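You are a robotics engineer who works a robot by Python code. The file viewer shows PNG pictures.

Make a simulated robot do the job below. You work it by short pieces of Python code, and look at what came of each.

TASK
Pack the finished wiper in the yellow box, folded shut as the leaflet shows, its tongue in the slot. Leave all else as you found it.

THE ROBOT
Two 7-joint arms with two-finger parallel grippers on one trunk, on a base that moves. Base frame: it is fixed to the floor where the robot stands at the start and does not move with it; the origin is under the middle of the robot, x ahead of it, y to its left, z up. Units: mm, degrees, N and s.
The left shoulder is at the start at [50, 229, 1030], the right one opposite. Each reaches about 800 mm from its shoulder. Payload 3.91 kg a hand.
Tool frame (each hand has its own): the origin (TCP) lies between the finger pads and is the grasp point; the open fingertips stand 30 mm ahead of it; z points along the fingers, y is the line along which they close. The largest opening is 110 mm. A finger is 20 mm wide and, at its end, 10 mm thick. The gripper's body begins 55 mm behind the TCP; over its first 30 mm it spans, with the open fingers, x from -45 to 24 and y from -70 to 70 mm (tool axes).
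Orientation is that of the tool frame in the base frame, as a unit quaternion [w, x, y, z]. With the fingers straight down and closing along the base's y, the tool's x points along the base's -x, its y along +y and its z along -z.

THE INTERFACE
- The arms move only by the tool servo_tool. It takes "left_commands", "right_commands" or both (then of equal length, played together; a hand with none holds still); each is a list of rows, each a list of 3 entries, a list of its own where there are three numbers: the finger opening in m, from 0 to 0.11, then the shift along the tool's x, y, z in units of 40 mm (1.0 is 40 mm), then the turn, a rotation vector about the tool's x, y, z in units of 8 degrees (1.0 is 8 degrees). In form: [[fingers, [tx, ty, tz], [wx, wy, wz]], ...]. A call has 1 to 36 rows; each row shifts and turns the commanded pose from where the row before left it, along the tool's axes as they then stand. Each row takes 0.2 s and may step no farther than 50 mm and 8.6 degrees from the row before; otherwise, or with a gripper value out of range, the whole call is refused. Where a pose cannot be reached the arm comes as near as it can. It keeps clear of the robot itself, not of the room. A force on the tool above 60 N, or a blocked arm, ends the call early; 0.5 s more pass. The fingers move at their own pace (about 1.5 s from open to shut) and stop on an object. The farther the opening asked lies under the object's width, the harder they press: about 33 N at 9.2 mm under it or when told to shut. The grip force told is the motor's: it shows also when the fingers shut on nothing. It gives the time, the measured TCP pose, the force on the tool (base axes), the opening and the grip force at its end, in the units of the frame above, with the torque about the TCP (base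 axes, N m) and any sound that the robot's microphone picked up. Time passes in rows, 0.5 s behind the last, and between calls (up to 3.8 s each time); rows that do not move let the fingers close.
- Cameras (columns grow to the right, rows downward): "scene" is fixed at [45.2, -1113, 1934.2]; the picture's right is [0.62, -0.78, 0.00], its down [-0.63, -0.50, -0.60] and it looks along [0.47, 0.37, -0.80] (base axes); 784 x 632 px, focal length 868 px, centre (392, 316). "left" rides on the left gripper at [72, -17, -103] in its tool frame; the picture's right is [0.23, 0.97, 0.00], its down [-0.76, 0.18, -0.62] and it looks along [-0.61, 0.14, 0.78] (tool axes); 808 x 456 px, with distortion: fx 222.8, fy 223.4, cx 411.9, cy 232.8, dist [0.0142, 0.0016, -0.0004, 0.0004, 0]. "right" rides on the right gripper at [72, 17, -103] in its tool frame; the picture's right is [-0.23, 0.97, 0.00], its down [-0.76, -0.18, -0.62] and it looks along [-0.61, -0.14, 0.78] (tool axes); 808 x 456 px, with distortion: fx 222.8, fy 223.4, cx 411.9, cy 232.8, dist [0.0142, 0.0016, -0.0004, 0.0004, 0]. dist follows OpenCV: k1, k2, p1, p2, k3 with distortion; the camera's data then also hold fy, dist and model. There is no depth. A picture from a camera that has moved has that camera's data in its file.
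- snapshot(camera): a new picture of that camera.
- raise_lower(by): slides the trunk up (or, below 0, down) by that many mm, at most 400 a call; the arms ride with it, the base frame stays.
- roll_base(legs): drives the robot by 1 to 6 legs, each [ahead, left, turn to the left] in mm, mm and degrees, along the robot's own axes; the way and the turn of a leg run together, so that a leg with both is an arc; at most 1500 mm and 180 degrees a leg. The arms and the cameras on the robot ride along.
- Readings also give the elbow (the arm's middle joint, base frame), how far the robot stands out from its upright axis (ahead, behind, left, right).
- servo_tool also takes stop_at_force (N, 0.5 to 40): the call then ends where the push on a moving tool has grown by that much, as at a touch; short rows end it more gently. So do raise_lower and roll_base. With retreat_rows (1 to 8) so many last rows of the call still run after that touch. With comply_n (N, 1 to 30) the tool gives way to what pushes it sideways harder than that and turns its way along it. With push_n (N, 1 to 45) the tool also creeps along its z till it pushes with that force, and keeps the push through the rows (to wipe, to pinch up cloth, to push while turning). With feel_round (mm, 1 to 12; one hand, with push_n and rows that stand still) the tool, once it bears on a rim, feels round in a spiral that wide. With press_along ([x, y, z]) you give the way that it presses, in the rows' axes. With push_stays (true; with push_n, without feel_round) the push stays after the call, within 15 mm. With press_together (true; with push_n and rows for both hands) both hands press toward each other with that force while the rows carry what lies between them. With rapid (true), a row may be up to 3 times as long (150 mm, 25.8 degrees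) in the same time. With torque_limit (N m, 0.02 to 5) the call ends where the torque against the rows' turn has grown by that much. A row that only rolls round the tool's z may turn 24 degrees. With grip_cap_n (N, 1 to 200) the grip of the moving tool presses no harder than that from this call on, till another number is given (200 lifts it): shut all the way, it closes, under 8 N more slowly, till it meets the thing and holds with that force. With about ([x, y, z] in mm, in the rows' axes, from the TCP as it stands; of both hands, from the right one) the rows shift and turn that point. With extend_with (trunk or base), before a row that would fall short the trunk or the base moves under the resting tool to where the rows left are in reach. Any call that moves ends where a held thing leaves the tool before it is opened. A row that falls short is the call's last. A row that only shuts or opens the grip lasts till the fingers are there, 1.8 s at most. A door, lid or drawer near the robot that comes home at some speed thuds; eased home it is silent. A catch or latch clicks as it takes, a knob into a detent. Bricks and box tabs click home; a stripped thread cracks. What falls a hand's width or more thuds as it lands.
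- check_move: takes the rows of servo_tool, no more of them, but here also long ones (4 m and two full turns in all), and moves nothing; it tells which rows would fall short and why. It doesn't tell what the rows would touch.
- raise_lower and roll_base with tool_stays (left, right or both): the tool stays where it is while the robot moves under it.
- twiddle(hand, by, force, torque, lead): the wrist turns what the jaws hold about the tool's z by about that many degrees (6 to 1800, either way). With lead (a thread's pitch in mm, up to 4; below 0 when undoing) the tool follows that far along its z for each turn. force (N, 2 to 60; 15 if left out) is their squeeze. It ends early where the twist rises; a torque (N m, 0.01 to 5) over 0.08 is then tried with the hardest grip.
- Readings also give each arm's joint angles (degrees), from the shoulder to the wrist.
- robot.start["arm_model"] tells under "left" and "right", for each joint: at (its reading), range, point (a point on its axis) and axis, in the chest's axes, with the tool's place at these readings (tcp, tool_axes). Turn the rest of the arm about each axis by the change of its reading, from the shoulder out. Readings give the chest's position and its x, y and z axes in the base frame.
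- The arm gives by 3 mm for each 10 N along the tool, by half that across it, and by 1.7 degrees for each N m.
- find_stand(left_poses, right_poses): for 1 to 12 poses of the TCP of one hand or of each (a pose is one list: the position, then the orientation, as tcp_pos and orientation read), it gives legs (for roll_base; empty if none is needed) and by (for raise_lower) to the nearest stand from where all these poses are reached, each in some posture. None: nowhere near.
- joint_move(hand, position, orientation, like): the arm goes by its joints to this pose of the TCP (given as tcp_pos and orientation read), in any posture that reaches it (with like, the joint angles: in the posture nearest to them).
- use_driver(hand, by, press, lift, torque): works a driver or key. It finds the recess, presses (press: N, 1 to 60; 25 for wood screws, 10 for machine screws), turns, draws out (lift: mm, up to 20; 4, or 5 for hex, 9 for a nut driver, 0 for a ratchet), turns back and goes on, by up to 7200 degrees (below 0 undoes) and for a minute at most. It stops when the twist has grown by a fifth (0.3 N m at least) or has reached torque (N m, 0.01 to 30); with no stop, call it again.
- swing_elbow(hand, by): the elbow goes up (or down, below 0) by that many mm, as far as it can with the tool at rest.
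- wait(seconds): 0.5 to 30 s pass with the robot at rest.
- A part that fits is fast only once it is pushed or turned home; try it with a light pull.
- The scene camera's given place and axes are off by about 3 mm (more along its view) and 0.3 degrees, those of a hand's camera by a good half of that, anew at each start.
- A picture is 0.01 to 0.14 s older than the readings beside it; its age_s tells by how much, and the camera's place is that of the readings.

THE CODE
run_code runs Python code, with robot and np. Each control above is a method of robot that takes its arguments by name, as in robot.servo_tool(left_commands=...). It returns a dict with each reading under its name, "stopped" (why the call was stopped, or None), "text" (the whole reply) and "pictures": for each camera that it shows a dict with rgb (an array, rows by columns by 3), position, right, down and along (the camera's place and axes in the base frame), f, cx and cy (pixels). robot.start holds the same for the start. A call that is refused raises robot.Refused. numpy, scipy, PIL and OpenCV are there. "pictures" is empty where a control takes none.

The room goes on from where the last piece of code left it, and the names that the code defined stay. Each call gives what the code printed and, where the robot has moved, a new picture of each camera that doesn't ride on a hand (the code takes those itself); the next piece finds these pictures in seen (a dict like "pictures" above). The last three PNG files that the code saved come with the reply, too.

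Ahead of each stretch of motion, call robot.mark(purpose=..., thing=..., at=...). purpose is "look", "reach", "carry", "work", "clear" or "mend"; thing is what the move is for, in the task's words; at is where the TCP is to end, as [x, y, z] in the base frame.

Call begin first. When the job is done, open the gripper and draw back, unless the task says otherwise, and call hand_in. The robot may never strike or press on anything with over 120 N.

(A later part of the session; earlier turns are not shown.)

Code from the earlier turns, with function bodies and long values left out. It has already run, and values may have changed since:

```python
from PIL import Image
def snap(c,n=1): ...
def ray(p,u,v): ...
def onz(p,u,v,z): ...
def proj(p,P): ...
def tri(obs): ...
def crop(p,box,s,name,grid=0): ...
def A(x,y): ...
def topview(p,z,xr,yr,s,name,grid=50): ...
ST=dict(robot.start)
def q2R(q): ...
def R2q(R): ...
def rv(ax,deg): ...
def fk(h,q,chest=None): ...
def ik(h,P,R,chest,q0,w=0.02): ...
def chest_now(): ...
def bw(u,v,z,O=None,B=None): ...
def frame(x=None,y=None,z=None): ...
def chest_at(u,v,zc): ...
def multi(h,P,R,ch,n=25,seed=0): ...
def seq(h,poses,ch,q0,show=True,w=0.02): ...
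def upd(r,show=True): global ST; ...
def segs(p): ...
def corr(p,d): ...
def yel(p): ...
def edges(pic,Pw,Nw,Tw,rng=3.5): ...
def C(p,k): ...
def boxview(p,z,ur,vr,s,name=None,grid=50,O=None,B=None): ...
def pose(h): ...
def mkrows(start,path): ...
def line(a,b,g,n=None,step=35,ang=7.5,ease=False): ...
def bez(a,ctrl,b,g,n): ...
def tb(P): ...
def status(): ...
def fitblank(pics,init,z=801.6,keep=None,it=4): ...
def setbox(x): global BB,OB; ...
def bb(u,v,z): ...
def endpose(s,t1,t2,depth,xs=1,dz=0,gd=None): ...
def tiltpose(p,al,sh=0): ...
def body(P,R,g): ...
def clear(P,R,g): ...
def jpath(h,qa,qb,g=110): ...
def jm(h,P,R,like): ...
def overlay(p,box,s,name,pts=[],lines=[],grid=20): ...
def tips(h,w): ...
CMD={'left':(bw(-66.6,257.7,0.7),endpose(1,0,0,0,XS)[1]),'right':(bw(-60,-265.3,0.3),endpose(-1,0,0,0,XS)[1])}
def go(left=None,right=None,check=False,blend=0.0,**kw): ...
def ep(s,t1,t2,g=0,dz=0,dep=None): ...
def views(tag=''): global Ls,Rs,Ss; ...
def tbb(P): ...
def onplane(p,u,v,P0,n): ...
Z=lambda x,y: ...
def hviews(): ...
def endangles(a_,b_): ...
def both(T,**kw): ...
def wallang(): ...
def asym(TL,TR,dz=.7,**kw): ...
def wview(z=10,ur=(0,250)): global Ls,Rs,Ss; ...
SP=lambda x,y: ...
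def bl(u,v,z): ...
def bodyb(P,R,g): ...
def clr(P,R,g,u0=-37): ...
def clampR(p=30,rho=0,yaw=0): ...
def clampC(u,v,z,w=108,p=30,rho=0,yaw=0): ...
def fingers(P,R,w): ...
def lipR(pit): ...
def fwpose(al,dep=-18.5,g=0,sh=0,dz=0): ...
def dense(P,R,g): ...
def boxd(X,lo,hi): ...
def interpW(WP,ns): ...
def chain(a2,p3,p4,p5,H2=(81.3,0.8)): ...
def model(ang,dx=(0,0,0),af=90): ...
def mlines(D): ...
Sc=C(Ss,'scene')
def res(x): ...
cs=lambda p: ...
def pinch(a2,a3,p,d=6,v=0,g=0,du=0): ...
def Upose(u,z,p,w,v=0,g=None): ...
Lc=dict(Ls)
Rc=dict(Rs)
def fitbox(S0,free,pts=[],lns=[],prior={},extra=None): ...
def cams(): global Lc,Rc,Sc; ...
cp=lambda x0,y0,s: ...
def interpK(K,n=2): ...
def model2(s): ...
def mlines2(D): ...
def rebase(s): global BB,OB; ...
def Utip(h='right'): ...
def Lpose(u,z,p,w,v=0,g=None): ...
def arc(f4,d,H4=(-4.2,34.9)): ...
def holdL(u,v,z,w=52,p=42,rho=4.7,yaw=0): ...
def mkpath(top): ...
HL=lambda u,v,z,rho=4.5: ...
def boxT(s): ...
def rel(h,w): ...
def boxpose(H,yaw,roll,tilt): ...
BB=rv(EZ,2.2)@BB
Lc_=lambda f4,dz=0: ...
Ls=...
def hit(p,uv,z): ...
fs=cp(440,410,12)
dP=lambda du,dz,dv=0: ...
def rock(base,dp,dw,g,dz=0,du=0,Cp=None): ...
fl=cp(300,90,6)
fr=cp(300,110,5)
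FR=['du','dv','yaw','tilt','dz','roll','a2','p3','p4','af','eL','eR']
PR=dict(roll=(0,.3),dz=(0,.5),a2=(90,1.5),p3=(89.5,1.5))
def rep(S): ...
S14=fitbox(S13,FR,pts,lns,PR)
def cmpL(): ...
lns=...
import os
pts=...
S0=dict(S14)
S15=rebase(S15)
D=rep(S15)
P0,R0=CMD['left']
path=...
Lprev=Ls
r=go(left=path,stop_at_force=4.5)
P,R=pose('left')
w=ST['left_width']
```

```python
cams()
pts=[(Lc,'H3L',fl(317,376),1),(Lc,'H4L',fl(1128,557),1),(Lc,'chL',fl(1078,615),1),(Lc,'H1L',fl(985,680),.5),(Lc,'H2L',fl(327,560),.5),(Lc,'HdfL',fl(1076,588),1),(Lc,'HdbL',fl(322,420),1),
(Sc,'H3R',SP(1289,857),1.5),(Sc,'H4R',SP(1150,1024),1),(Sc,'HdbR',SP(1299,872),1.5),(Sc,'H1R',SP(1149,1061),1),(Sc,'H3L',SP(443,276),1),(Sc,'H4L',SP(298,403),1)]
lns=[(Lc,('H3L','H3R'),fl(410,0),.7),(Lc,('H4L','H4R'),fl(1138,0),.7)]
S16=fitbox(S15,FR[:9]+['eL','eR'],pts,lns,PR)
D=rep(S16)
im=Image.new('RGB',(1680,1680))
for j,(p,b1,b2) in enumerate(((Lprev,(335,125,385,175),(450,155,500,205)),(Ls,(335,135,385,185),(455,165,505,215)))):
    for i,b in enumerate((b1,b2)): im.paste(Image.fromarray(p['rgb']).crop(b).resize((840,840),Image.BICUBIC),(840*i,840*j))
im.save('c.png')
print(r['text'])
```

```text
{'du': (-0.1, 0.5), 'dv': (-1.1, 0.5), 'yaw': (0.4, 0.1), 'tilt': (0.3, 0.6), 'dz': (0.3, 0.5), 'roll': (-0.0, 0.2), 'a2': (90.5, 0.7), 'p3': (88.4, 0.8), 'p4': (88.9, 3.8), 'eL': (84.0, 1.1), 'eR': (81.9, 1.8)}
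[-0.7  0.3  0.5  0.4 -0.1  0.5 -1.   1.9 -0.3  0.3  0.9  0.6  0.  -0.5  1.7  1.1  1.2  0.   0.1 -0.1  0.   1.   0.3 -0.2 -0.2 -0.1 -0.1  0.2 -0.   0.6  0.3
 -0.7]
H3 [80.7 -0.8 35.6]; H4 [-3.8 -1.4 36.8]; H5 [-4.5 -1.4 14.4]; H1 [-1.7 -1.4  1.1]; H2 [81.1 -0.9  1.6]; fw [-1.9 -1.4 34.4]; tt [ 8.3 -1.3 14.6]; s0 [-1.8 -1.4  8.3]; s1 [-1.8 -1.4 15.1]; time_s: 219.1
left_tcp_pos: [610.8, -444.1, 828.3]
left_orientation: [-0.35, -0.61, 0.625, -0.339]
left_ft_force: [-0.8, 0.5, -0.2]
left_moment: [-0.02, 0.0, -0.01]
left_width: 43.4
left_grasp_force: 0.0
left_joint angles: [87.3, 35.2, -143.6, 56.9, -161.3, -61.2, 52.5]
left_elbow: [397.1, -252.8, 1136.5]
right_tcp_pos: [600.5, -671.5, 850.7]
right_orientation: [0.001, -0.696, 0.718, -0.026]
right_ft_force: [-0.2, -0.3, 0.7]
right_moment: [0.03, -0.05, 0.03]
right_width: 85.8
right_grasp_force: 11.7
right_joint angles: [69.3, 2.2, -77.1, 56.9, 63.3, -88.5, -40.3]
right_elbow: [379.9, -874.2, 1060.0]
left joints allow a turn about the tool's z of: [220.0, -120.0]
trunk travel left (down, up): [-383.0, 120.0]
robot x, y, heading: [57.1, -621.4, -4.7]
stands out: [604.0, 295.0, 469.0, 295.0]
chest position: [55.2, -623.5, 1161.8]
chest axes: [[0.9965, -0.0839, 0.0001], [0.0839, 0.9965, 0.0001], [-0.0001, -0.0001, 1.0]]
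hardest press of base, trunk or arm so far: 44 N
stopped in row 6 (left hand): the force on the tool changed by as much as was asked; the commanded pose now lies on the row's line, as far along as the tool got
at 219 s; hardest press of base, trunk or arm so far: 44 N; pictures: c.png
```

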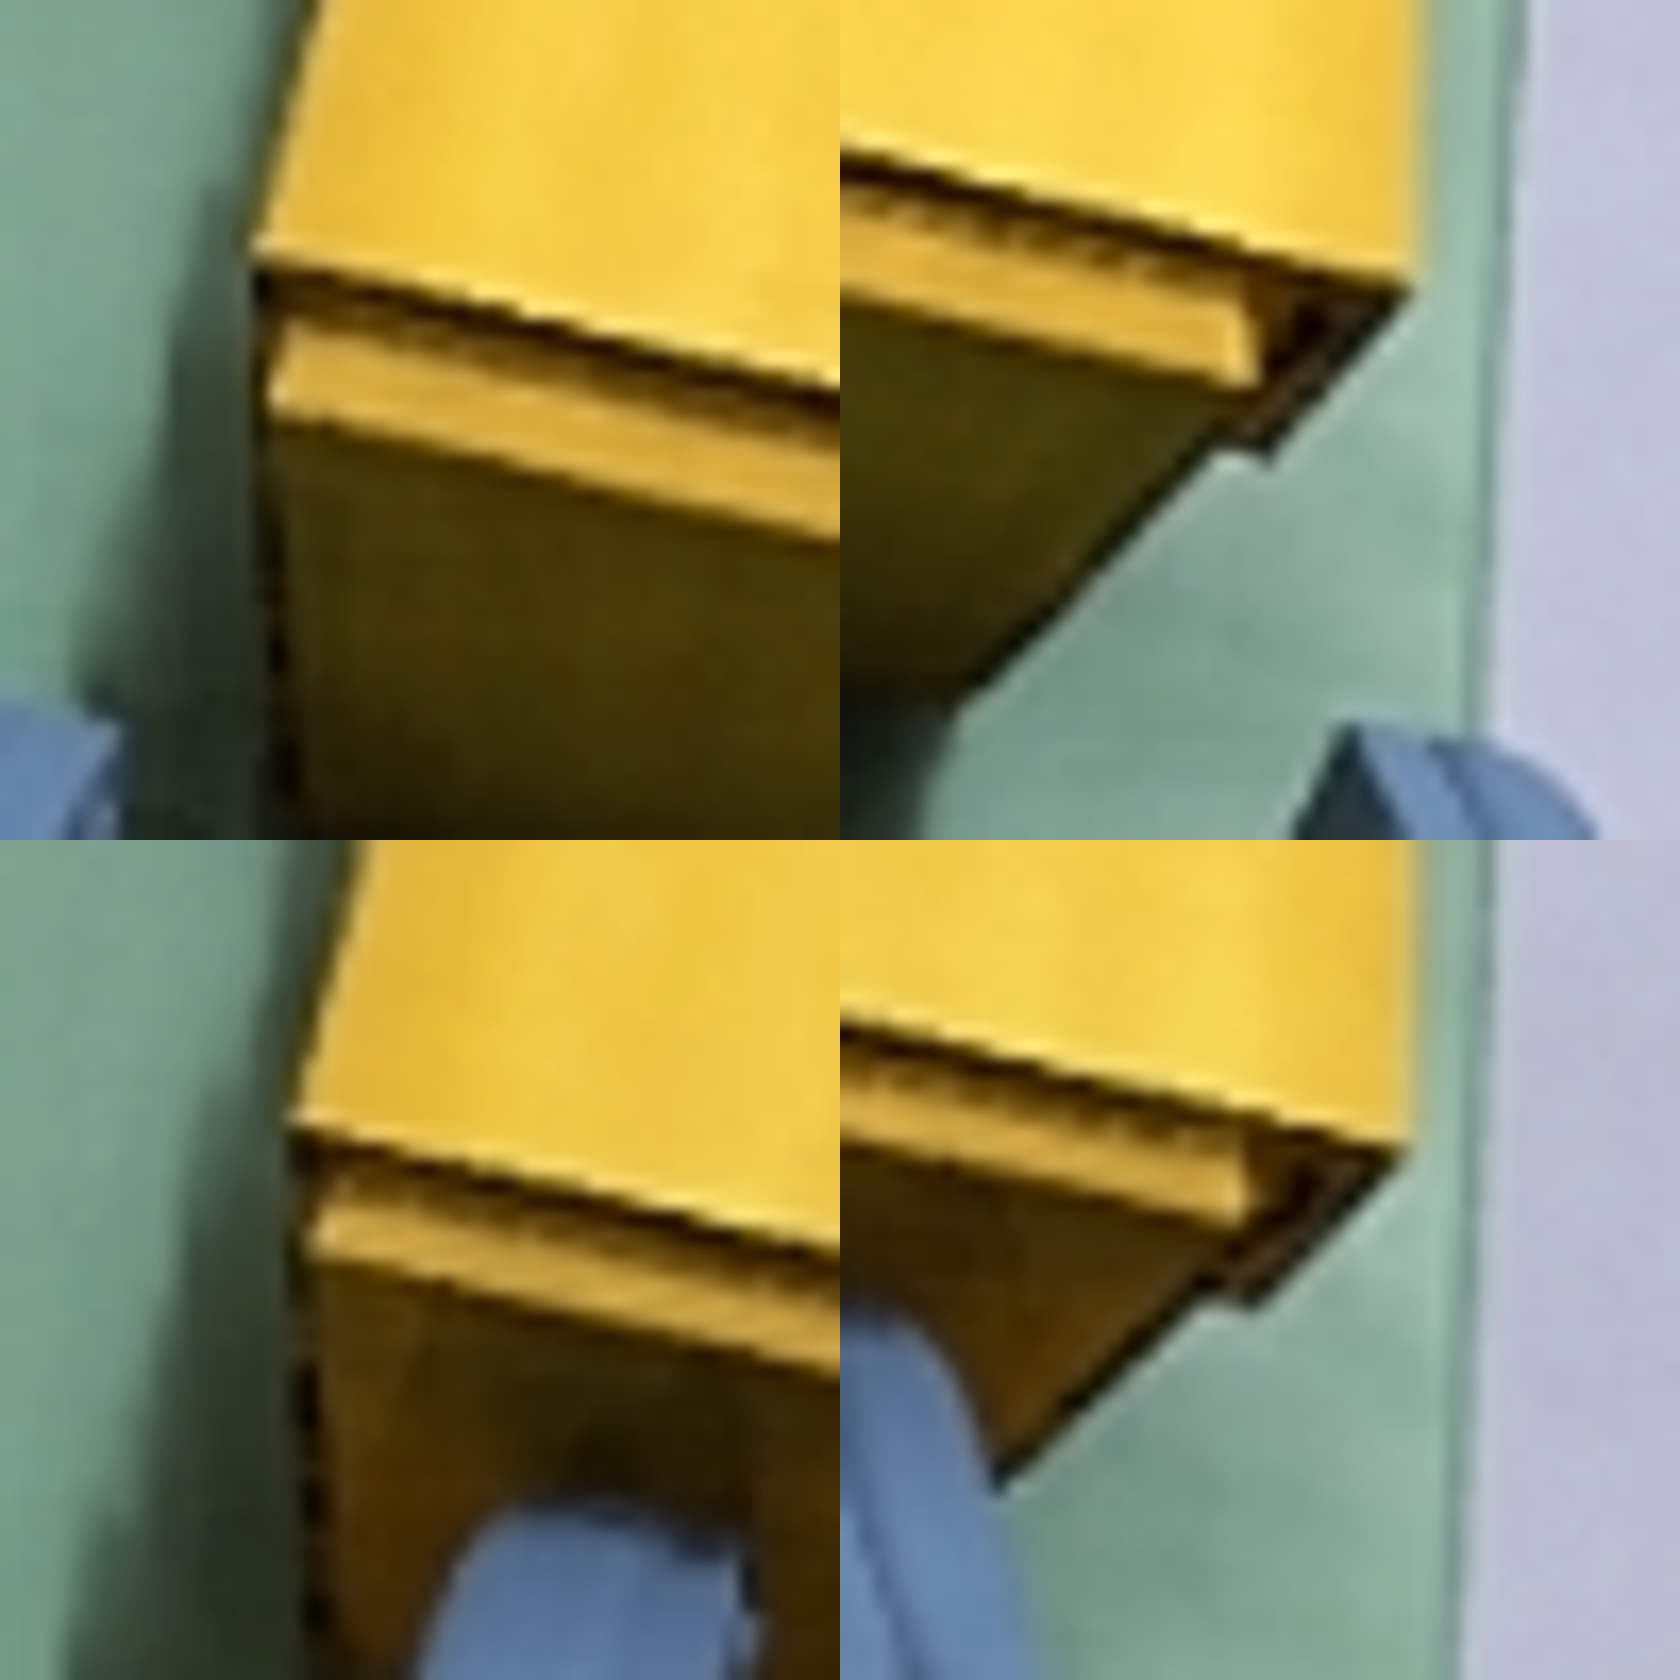

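```python
CMD['left']=pose('left');CMD['right']=pose('right');P0,R0=CMD['left']
path=[(P0+dP(0,0.15*k,-k),R0,44) for k in(1.5,3,4.5,6,7,7,7)]
robot.mark(purpose='work',thing='left end wall of the yellow box',at=[float(x) for x in path[-1][0]])
Lprev=Ls
r=go(left=path,stop_at_force=10)
P,R=pose('left');w=ST['left_width'];print([tbb(P+R@np.array([10,s*w/2,30])).round(1) for s in(-1,1)])
views();crop(Ls,(300,90,560,270),6,'l.png')
```

```text
stopped: None t 220.6
['hardest press of base, trunk or arm so far: 44 N']
left meas-cmd [-0.2  2.1  0.8] [ 0.5  0.  -0.1]
left uvz [ 37.1 217.9  30.1] F [-0.4  6.7 -1.4] M [ 0.09  0.01 -0.11] w 43.6 g 0.1 q [  88.   35. -144.   57. -161.  -60.   53.] x [ 0.04 -0.53  0.85] z [ 0.05 -0.84 -0.53]
right uvz [45.8 -5.8 50.6] F [ 0.7 -5.9  1. ] M [-0.01 -0.01  0.1 ] w 85.8 g 12.0 q [ 69.   2. -77.  57.  63. -89. -40.] x [ 0.06 -1.    0.04] z [ 0.04 -0.04 -1.  ]
[array([ 61.8, 206.4,  22.5]), array([ 18.2, 205.9,  22.6])]
at 221 s; hardest press of base, trunk or arm so far: 44 N; pictures: scene, h.png, s.png, l.png
```

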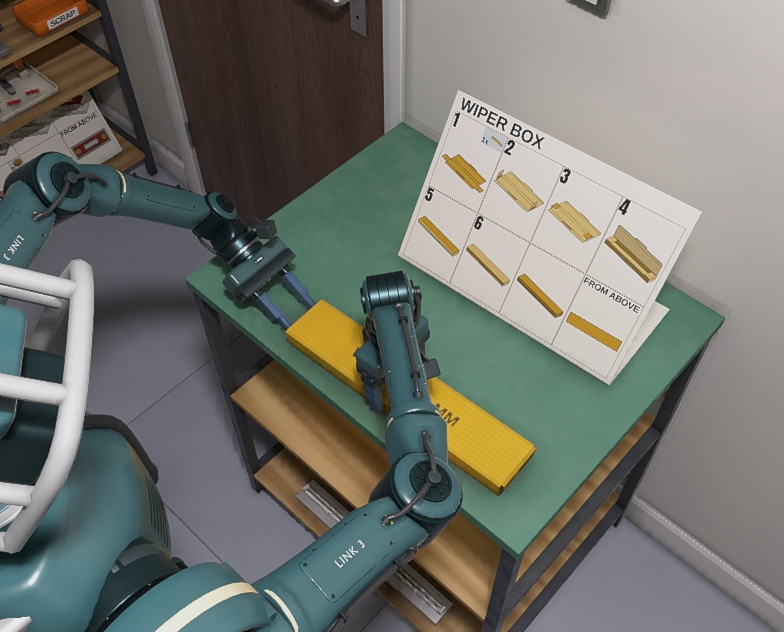

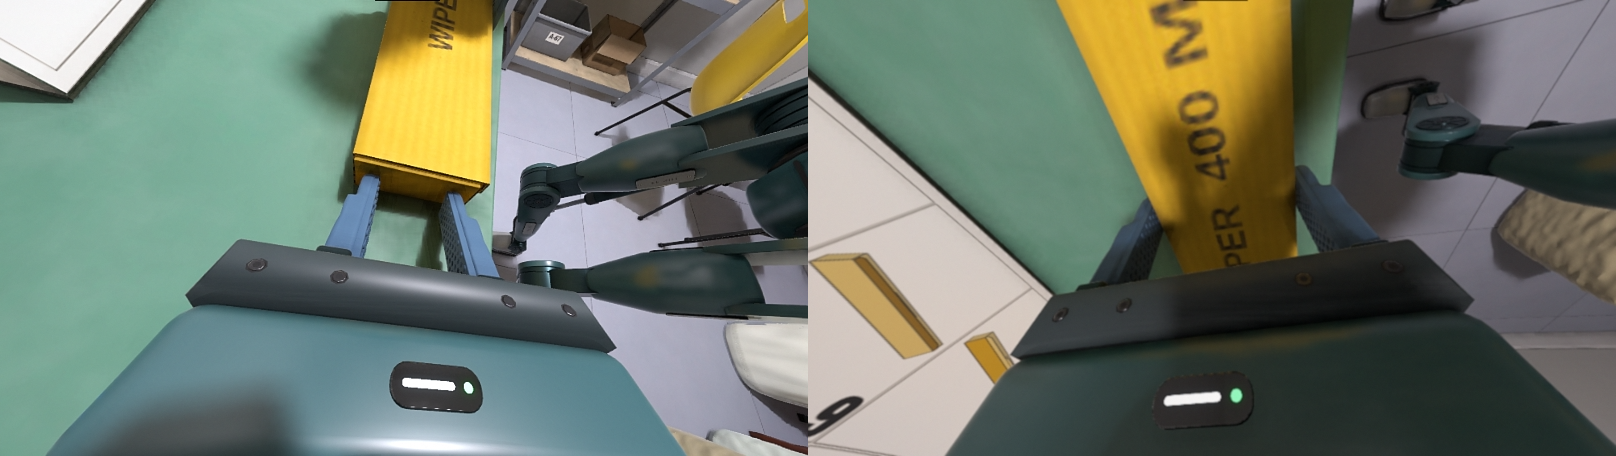

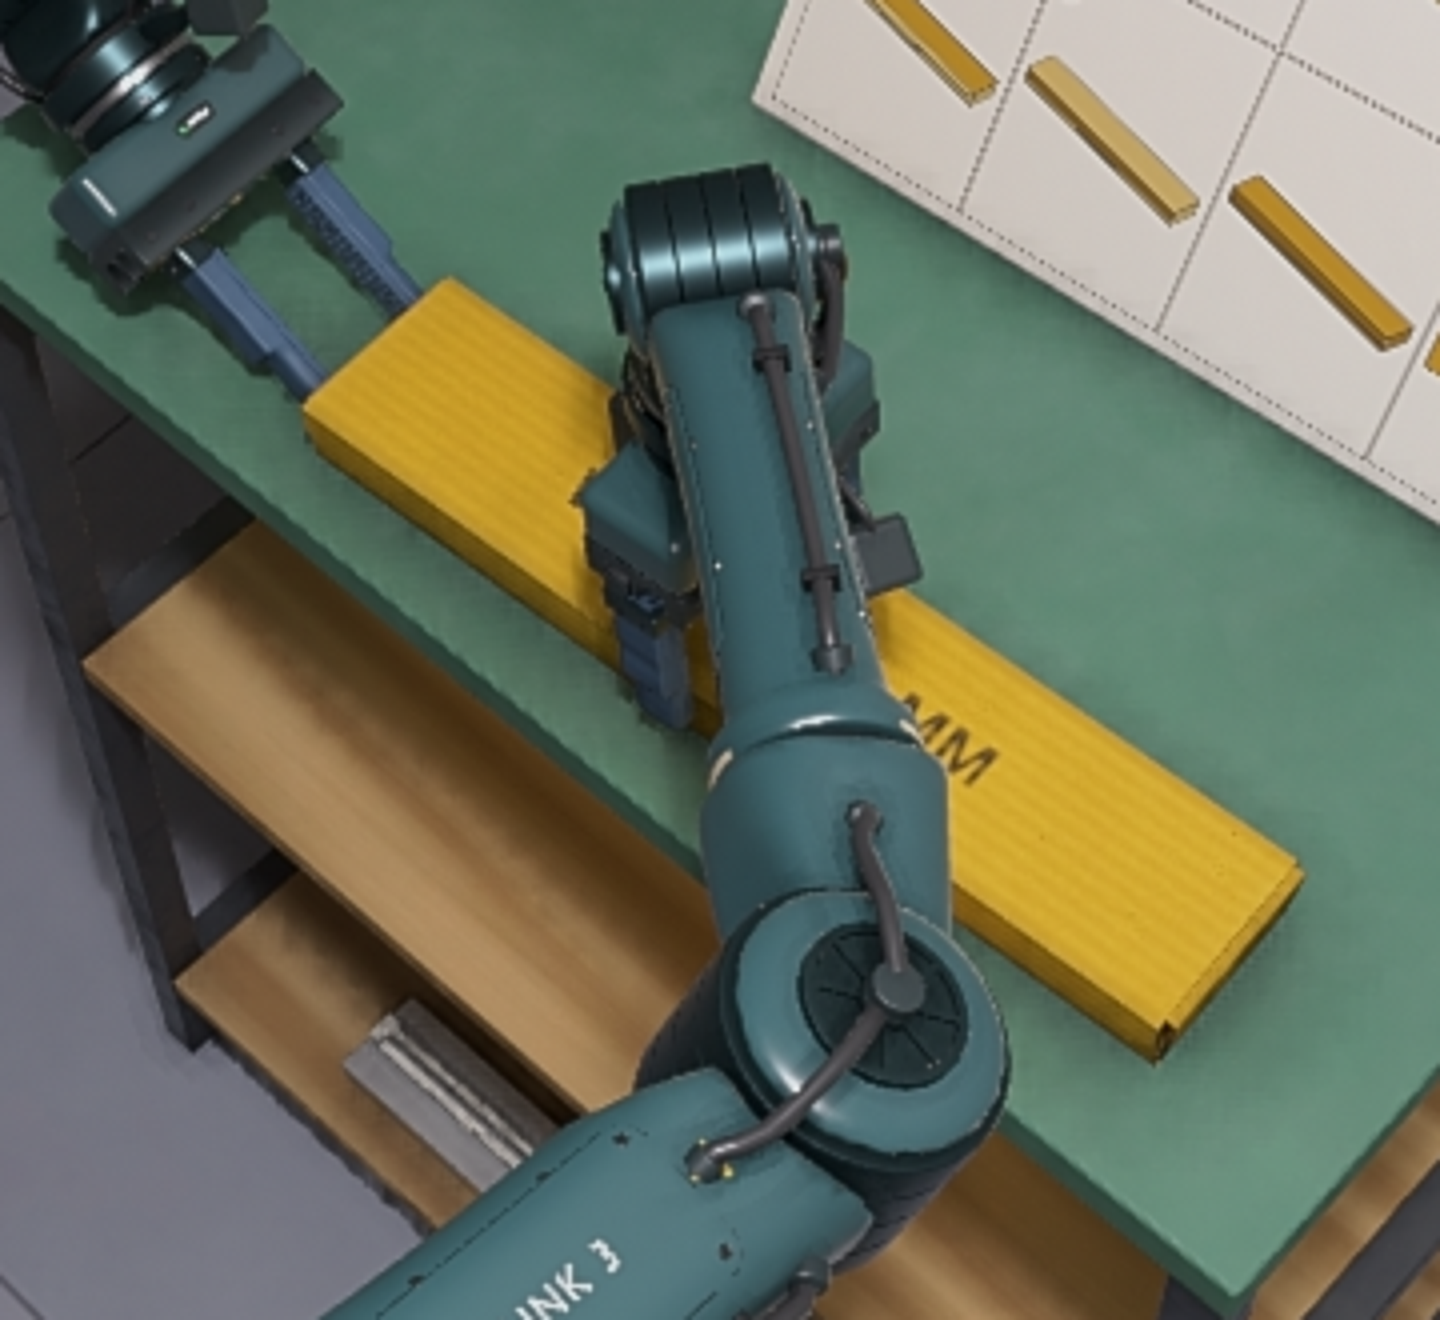

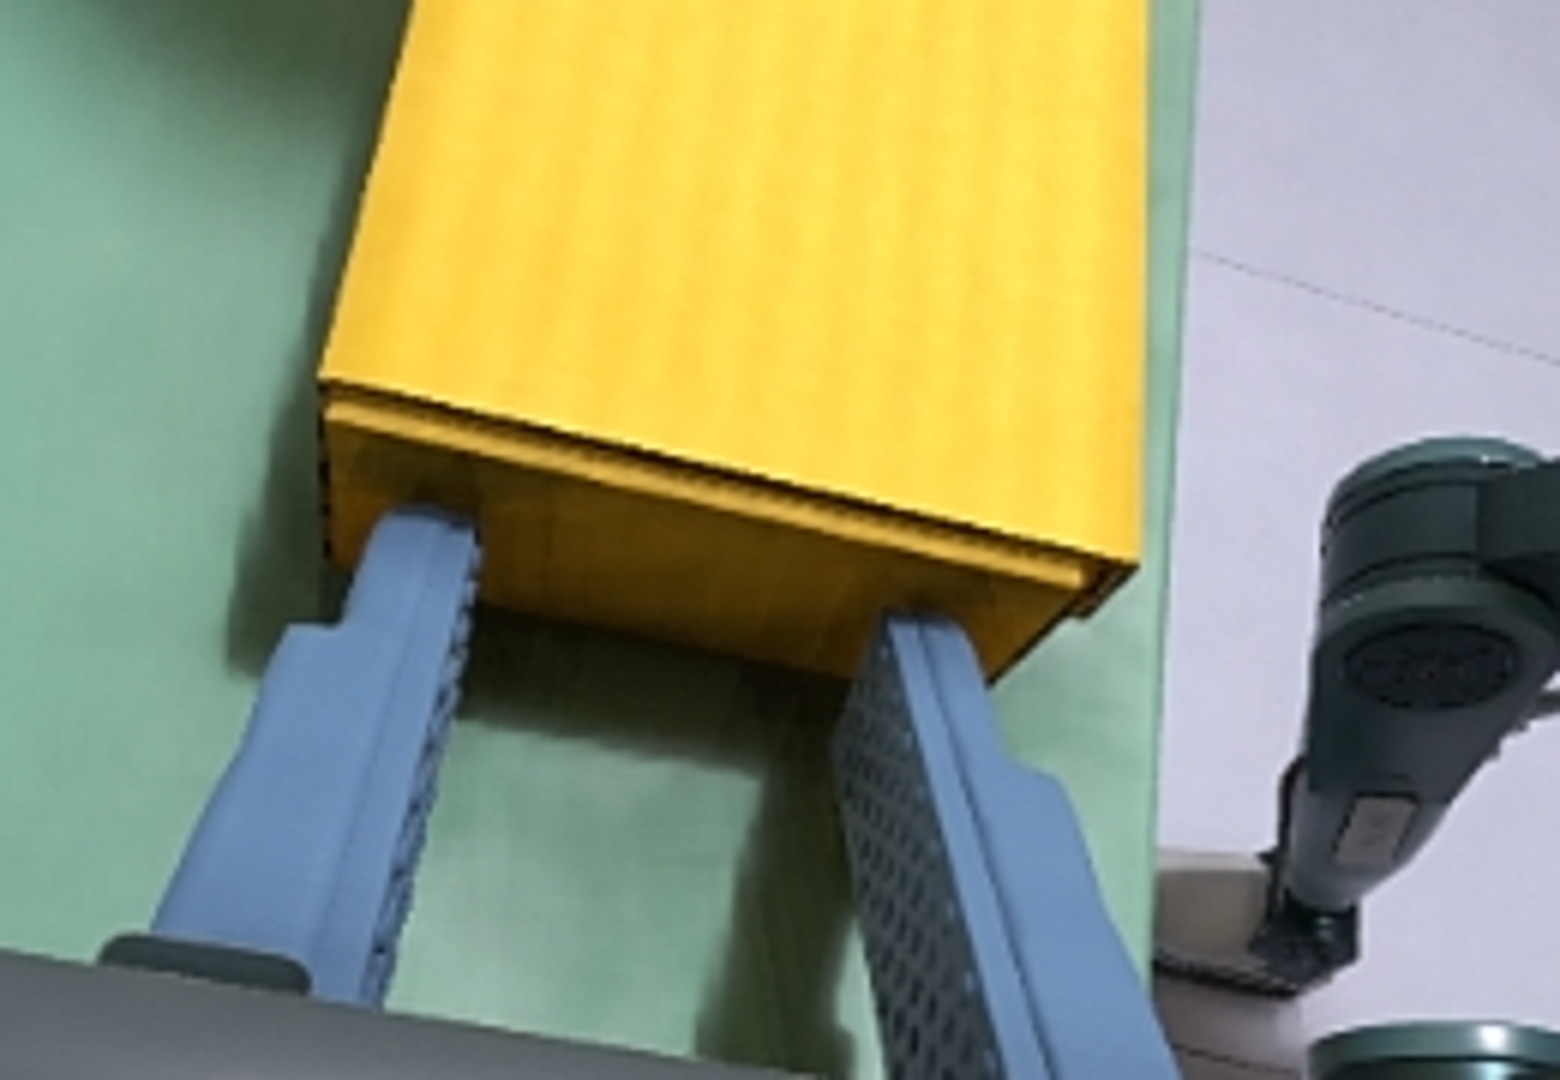

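```python
P0,R0=CMD['left'];P1,R1_=CMD['right']
pl=[(P0+dP(0,dz,dv),R0,w) for dv,dz,w in((5,0,44),(12,0.5,44),(20,2,60),(26,4,80),(30,6,91))]
pr=[(P1,R1_,w) for w in(82,82,82,104,104)]
go(left=pl,right=pr,check=True)
robot.mark(purpose='clear',thing='yellow box',at=[float(x) for x in pl[-1][0]])
r=go(left=pl,right=pr)
print(Utip())
views();crop(Ls,(300,80,560,260),6,'l.png')
```

```text
every row is in reach
stopped: None t 222.0
['hardest press of base, trunk or arm so far: 44 N']
left meas-cmd [ 0.5 -0.9  0.9] [-0.   0.3 -0.2]
right meas-cmd [-1.5  1.2  0.6] [-0.3 -0.  -0. ]
left uvz [ 36.4 244.8  36.2] F [-0.4  0.4  0.2] M [-0.01 -0.02  0.  ] w 91.0 g 0.1 q [  88.   37. -144.   55. -162.  -65.   53.] x [ 0.04 -0.52  0.85] z [ 0.05 -0.85 -0.53]
right uvz [45.2 -3.5 51.3] F [ 0.6  0.3 -0.3] M [-0.    0.02  0.  ] w 103.8 g 0.1 q [ 69.   2. -77.  57.  63. -89. -40.] x [ 0.06 -1.    0.04] z [ 0.04 -0.04 -1.  ]
(array([89.8, 14.6, 23.4]), array([-14. ,  13.8,  19.3]))
at 222 s; hardest press of base, trunk or arm so far: 44 N; pictures: scene, h.png, s.png, l.png
```

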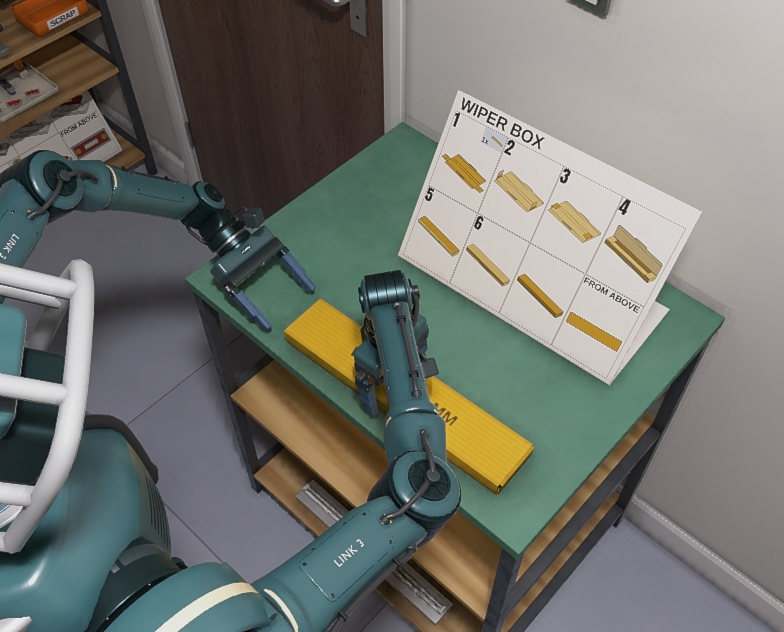

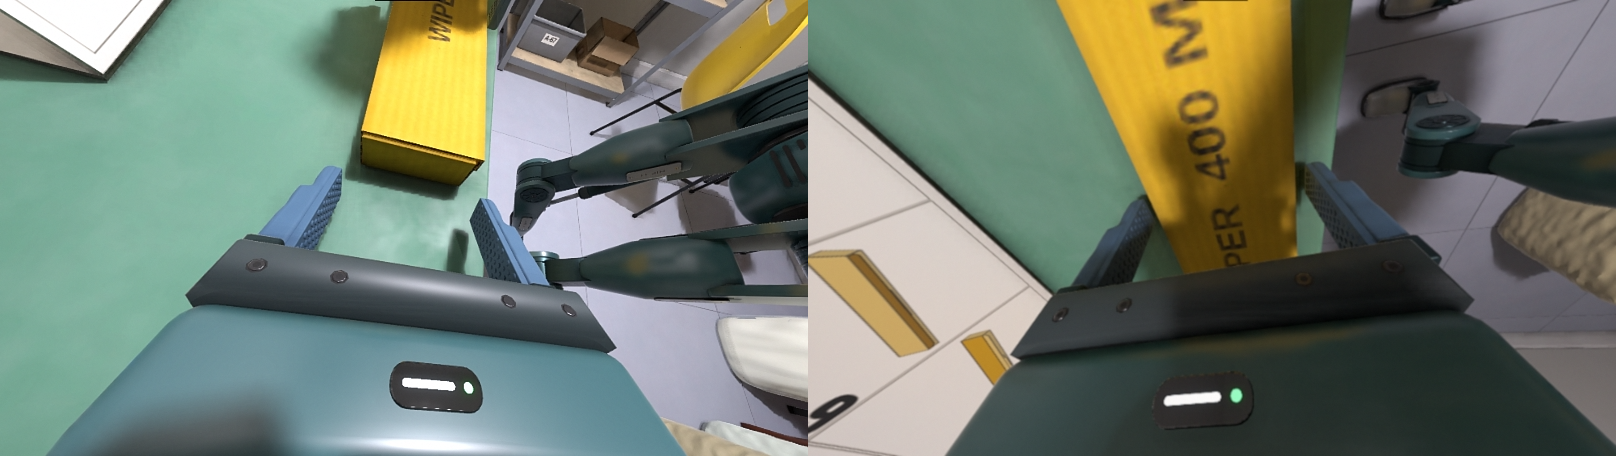

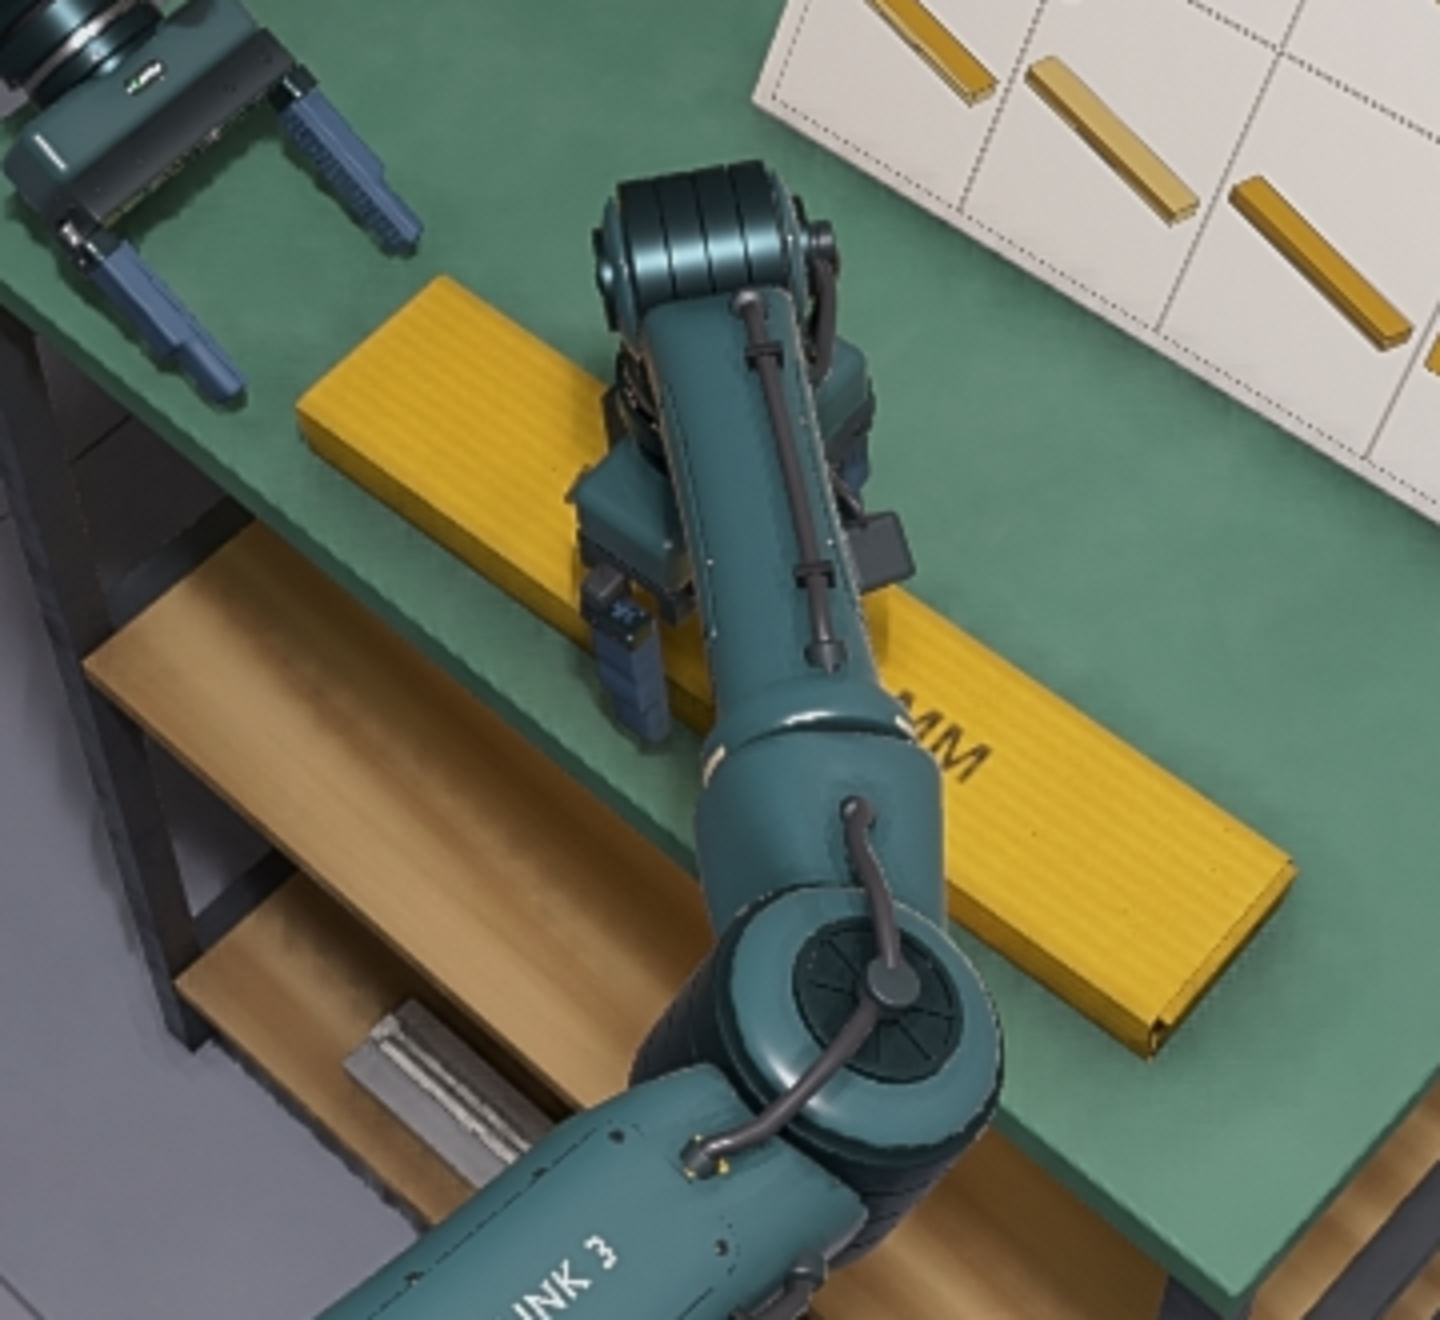

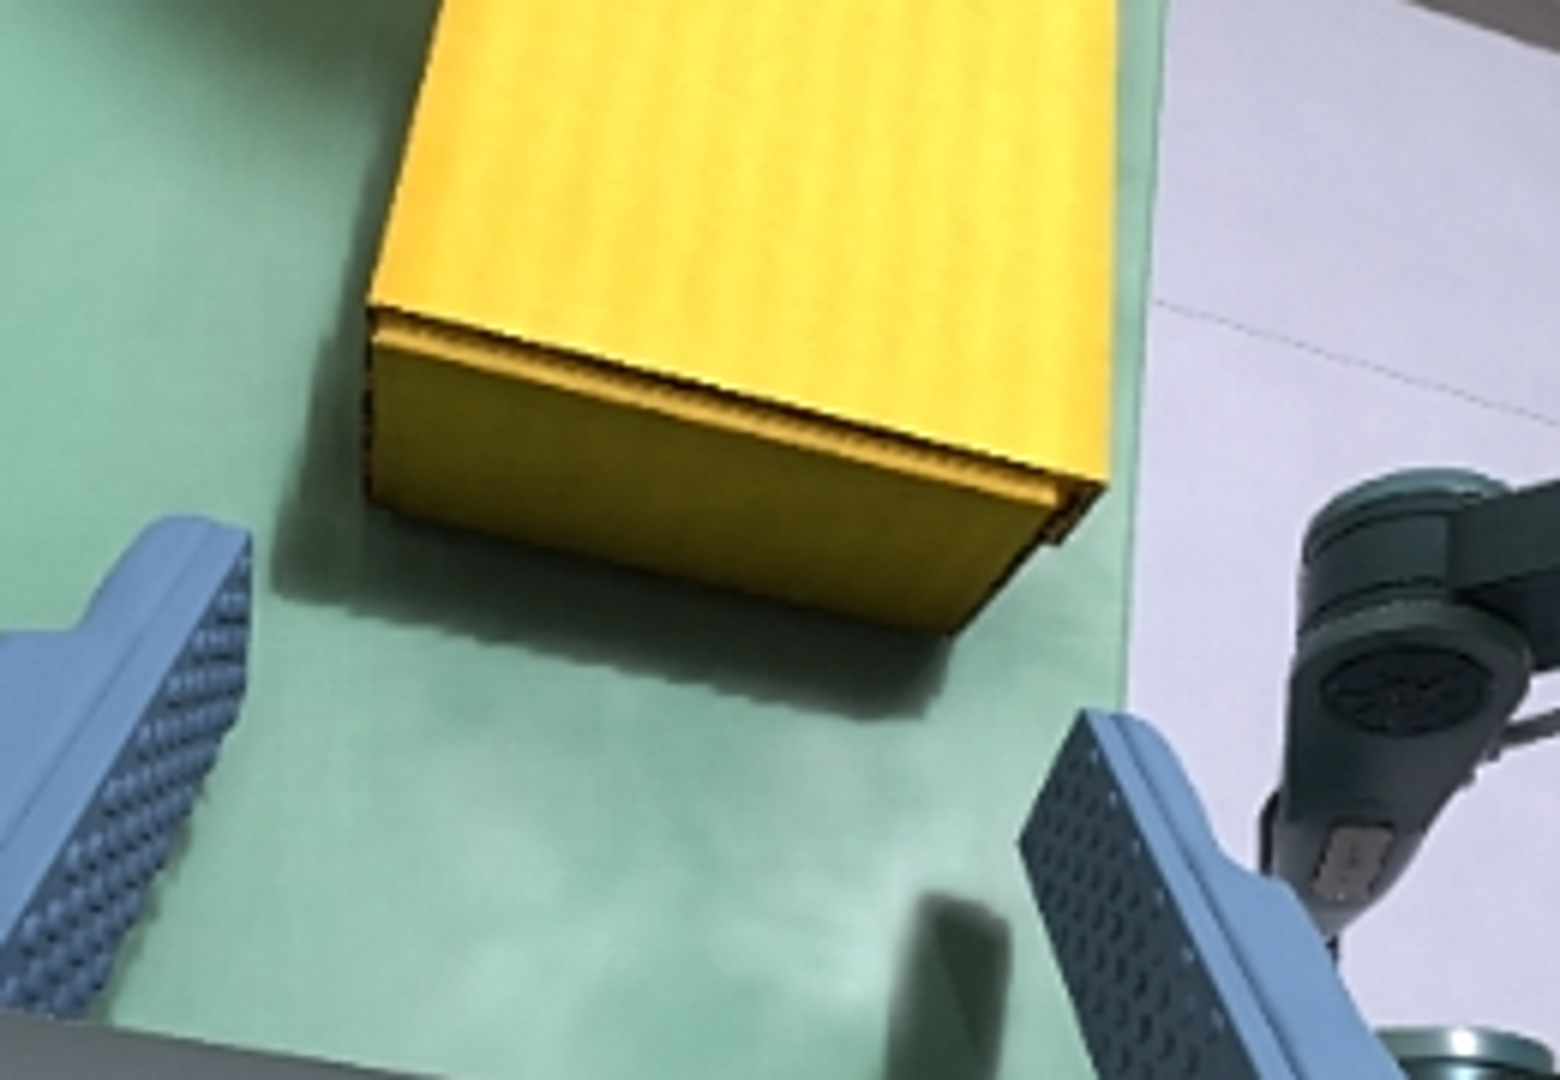

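```python
cams();f2=cp(300,80,6)
pts=[(Lc,'H3L',f2(371,305),1),(Lc,'H4L',f2(1105,484),1),(Lc,'chL',f2(1058,544),1),(Lc,'H1L',f2(953,634),1),(Lc,'H2L',f2(370,500),1),(Lc,'HdfL',f2(1056,508),1),(Lc,'HdbL',f2(374,342),1),
(Sc,'H3R',SP(1287,857),1.5),(Sc,'H4R',SP(1149,1024),1),(Sc,'HdbR',SP(1297,872),1.5),(Sc,'H1R',SP(1148,1061),1),(Sc,'H3L',SP(442,275),1),(Sc,'H4L',SP(297,403),1)]
lns=[(Lc,('H3L','H3R'),f2(443,0),.7),(Lc,('H4L','H4R'),f2(1115,0),.7)]
S17=fitbox(S16,FR[:9]+['eL','eR'],pts,lns,PR)
S17=rebase(S17);D=rep(S17);print()
CMD['left']=pose('left');CMD['right']=pose('right')
Pr,Rr=CMD['right'];Pl,Rl=CMD['left']
print(tbb(Pr).round(1),(BB.T@Rr).round(3));print(tbb(Pl+Rl@np.array([10,0,30])).round(1),(BB.T@Rl).round(3))
Rv=BB@frame(x=[0,-1,-0.03],z=[0,0.03,-1])
print((BB.T@Rv).round(3))
```

```text
{'du': (-0.8, 0.5), 'dv': (-0.4, 0.5), 'yaw': (0.4, 0.1), 'tilt': (0.6, 0.5), 'dz': (0.1, 0.5), 'roll': (-0.1, 0.2), 'a2': (90.5, 0.7), 'p3': (88.2, 0.7), 'p4': (88.5, 4.1), 'eL': (84.9, 1.2), 'eR': (81.1, 1.8)}
[-0.8  0.1 -0.1 -0.1 -0.1  0.4  1.2  0.9 -1.1 -0.   0.6  0.7  0.1 -0.6  1.4  0.8  0.7 -0.1  0.2 -0.2 -0.4  0.9 -0.4  0.2 -0.8  0.2  0.   0.2 -0.4  0.2  0.3
 -0.8]
H3 [80.6  0.1 35.8]; H4 [-3.9  0.1 36.7]; H5 [-4.7  0.  14.4]; H1 [-1.6  0.   0.9]; H2 [81.3  0.   1.9]; fw [-2.   0.1 34.2]; tt [ 8.1  0.  14.6]; s0 [-1.7  0.   8.1]; s1 [-1.8  0.  14.9]; 
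[37.7 15.8 51.3] [[-0.   -1.    0.04]
 [-1.   -0.   -0.04]
 [ 0.04 -0.04 -1.  ]]
[ 43.1 233.4  29. ] [[ 0.01 -1.   -0.  ]
 [-0.53 -0.   -0.85]
 [ 0.85  0.01 -0.53]]
[[ 0.   -1.   -0.  ]
 [-1.   -0.    0.03]
 [-0.03  0.   -1.  ]]
at 222 s; hardest press of base, trunk or arm so far: 44 N; pictures: none, as the robot has not moved
```

```python
Rv=BB@frame(x=[0,-1,-0.02],z=[0,0.02,-1])
tgt=(bb(40,-230,54),Rv)
up=(bb(38.5,13,72),Rr,104)
mid=bez(up,[bb(39,5,100),bb(40,-238,112)],tgt,104,11)
pr=[(bb(38,15.5,60),Rr,104),up]+[(P,R,104 if i<1 else 44) for i,(P,R,g) in enumerate(mid)]
for P,R,g in pr: print(tbb(P).round(0),g,end='; ')
Lt=(Pl+dP(-3.3,-2.2,-21.9),Rl)
n=len(pr);pl=[(Pl,Rl,44)]*(n-6)+line((Pl,Rl),Lt,44,n=6,ease=True)
pl[:n-9]=[(Pl,Rl,91)]*(n-9)
print();go(left=pl,right=pr,check=True)
```

```text
[38. 16. 60.] 104; [38. 13. 72.] 104; [39.  3. 81.] 104; [ 39. -16.  86.] 44; [ 39. -40.  91.] 44; [ 39. -68.  94.] 44; [ 39. -99.  95.] 44; [  40. -130.   95.] 44; [  40. -161.   92.] 44; [  40. -189.   87.] 44; [  40. -212.   79.] 44; [  40. -227.   67.] 44; [  40. -230.   54.] 44; 
every row is in reach
at 222 s; hardest press of base, trunk or arm so far: 44 N; pictures: scene
```

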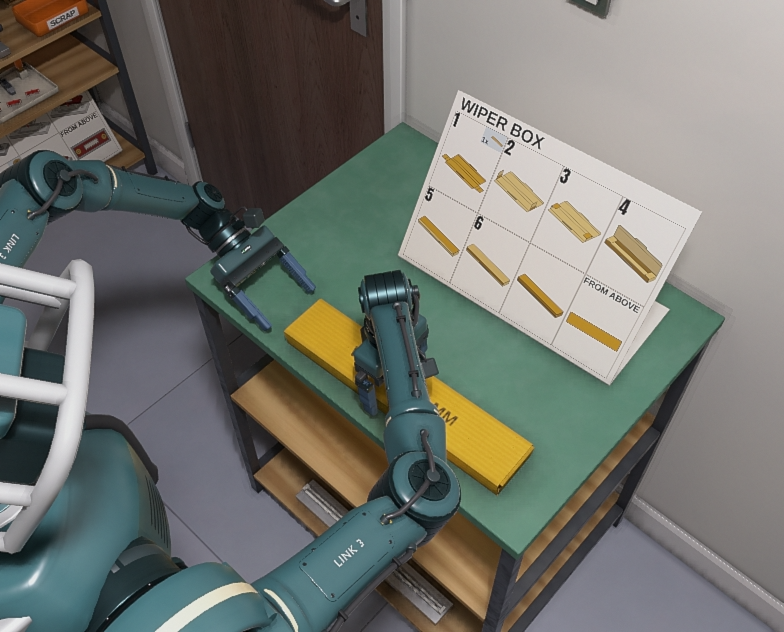

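```python
tgt=(bb(40,-231,54),Rv)
mid=bez(up,[bb(39,5,100),bb(40,-246,118)],tgt,104,11)
pr=[(bb(38,15.5,60),Rr,104),up]+[(P,R,104 if i<2 else 44) for i,(P,R,g) in enumerate(mid)]
robot.mark(purpose='reach',thing='right end wall of the yellow box',at=[float(x) for x in pr[-1][0]])
r=go(left=pl,right=pr)
P,R=pose('left');print(tbb(P+R@np.array([10,0,30])).round(1));P,R=pose('right');print(tbb(P+R@np.array([-10,0,20])).round(1))
views();crop(Ls,(300,90,560,270),6,'l.png')
```

```text
stopped: None t 225.1
['hardest press of base, trunk or arm so far: 44 N']
left meas-cmd [ 1.6 -0.1 -0.1] [ 0.1 -0.1  0. ]
right meas-cmd [ 2.1 -0.4 -1. ] [0.5 0.2 0.1]
left uvz [ 35.9 222.7  33.9] F [0.7 0.4 0.2] M [-0.01 -0.02  0.02] w 44.6 g 0.1 q [  88.   36. -144.   58. -161.  -61.   53.] x [ 0.04 -0.53  0.85] z [ 0.05 -0.85 -0.53]
right uvz [  63.7 -250.1   53. ] F [-0.3 -0.2  0.4] M [ 0.02  0.02 -0.01] w 44.2 g 0.0 q [ 66.  34. -69.  68.  71. -88. -63.] x [ 0.06 -1.   -0.03] z [-0.01  0.03 -1.  ]
[ 41.4 211.3  26.6]
[  42.  -220.9   33.3]
at 225 s; hardest press of base, trunk or arm so far: 44 N; pictures: scene, h.png, s.png, l.png
```

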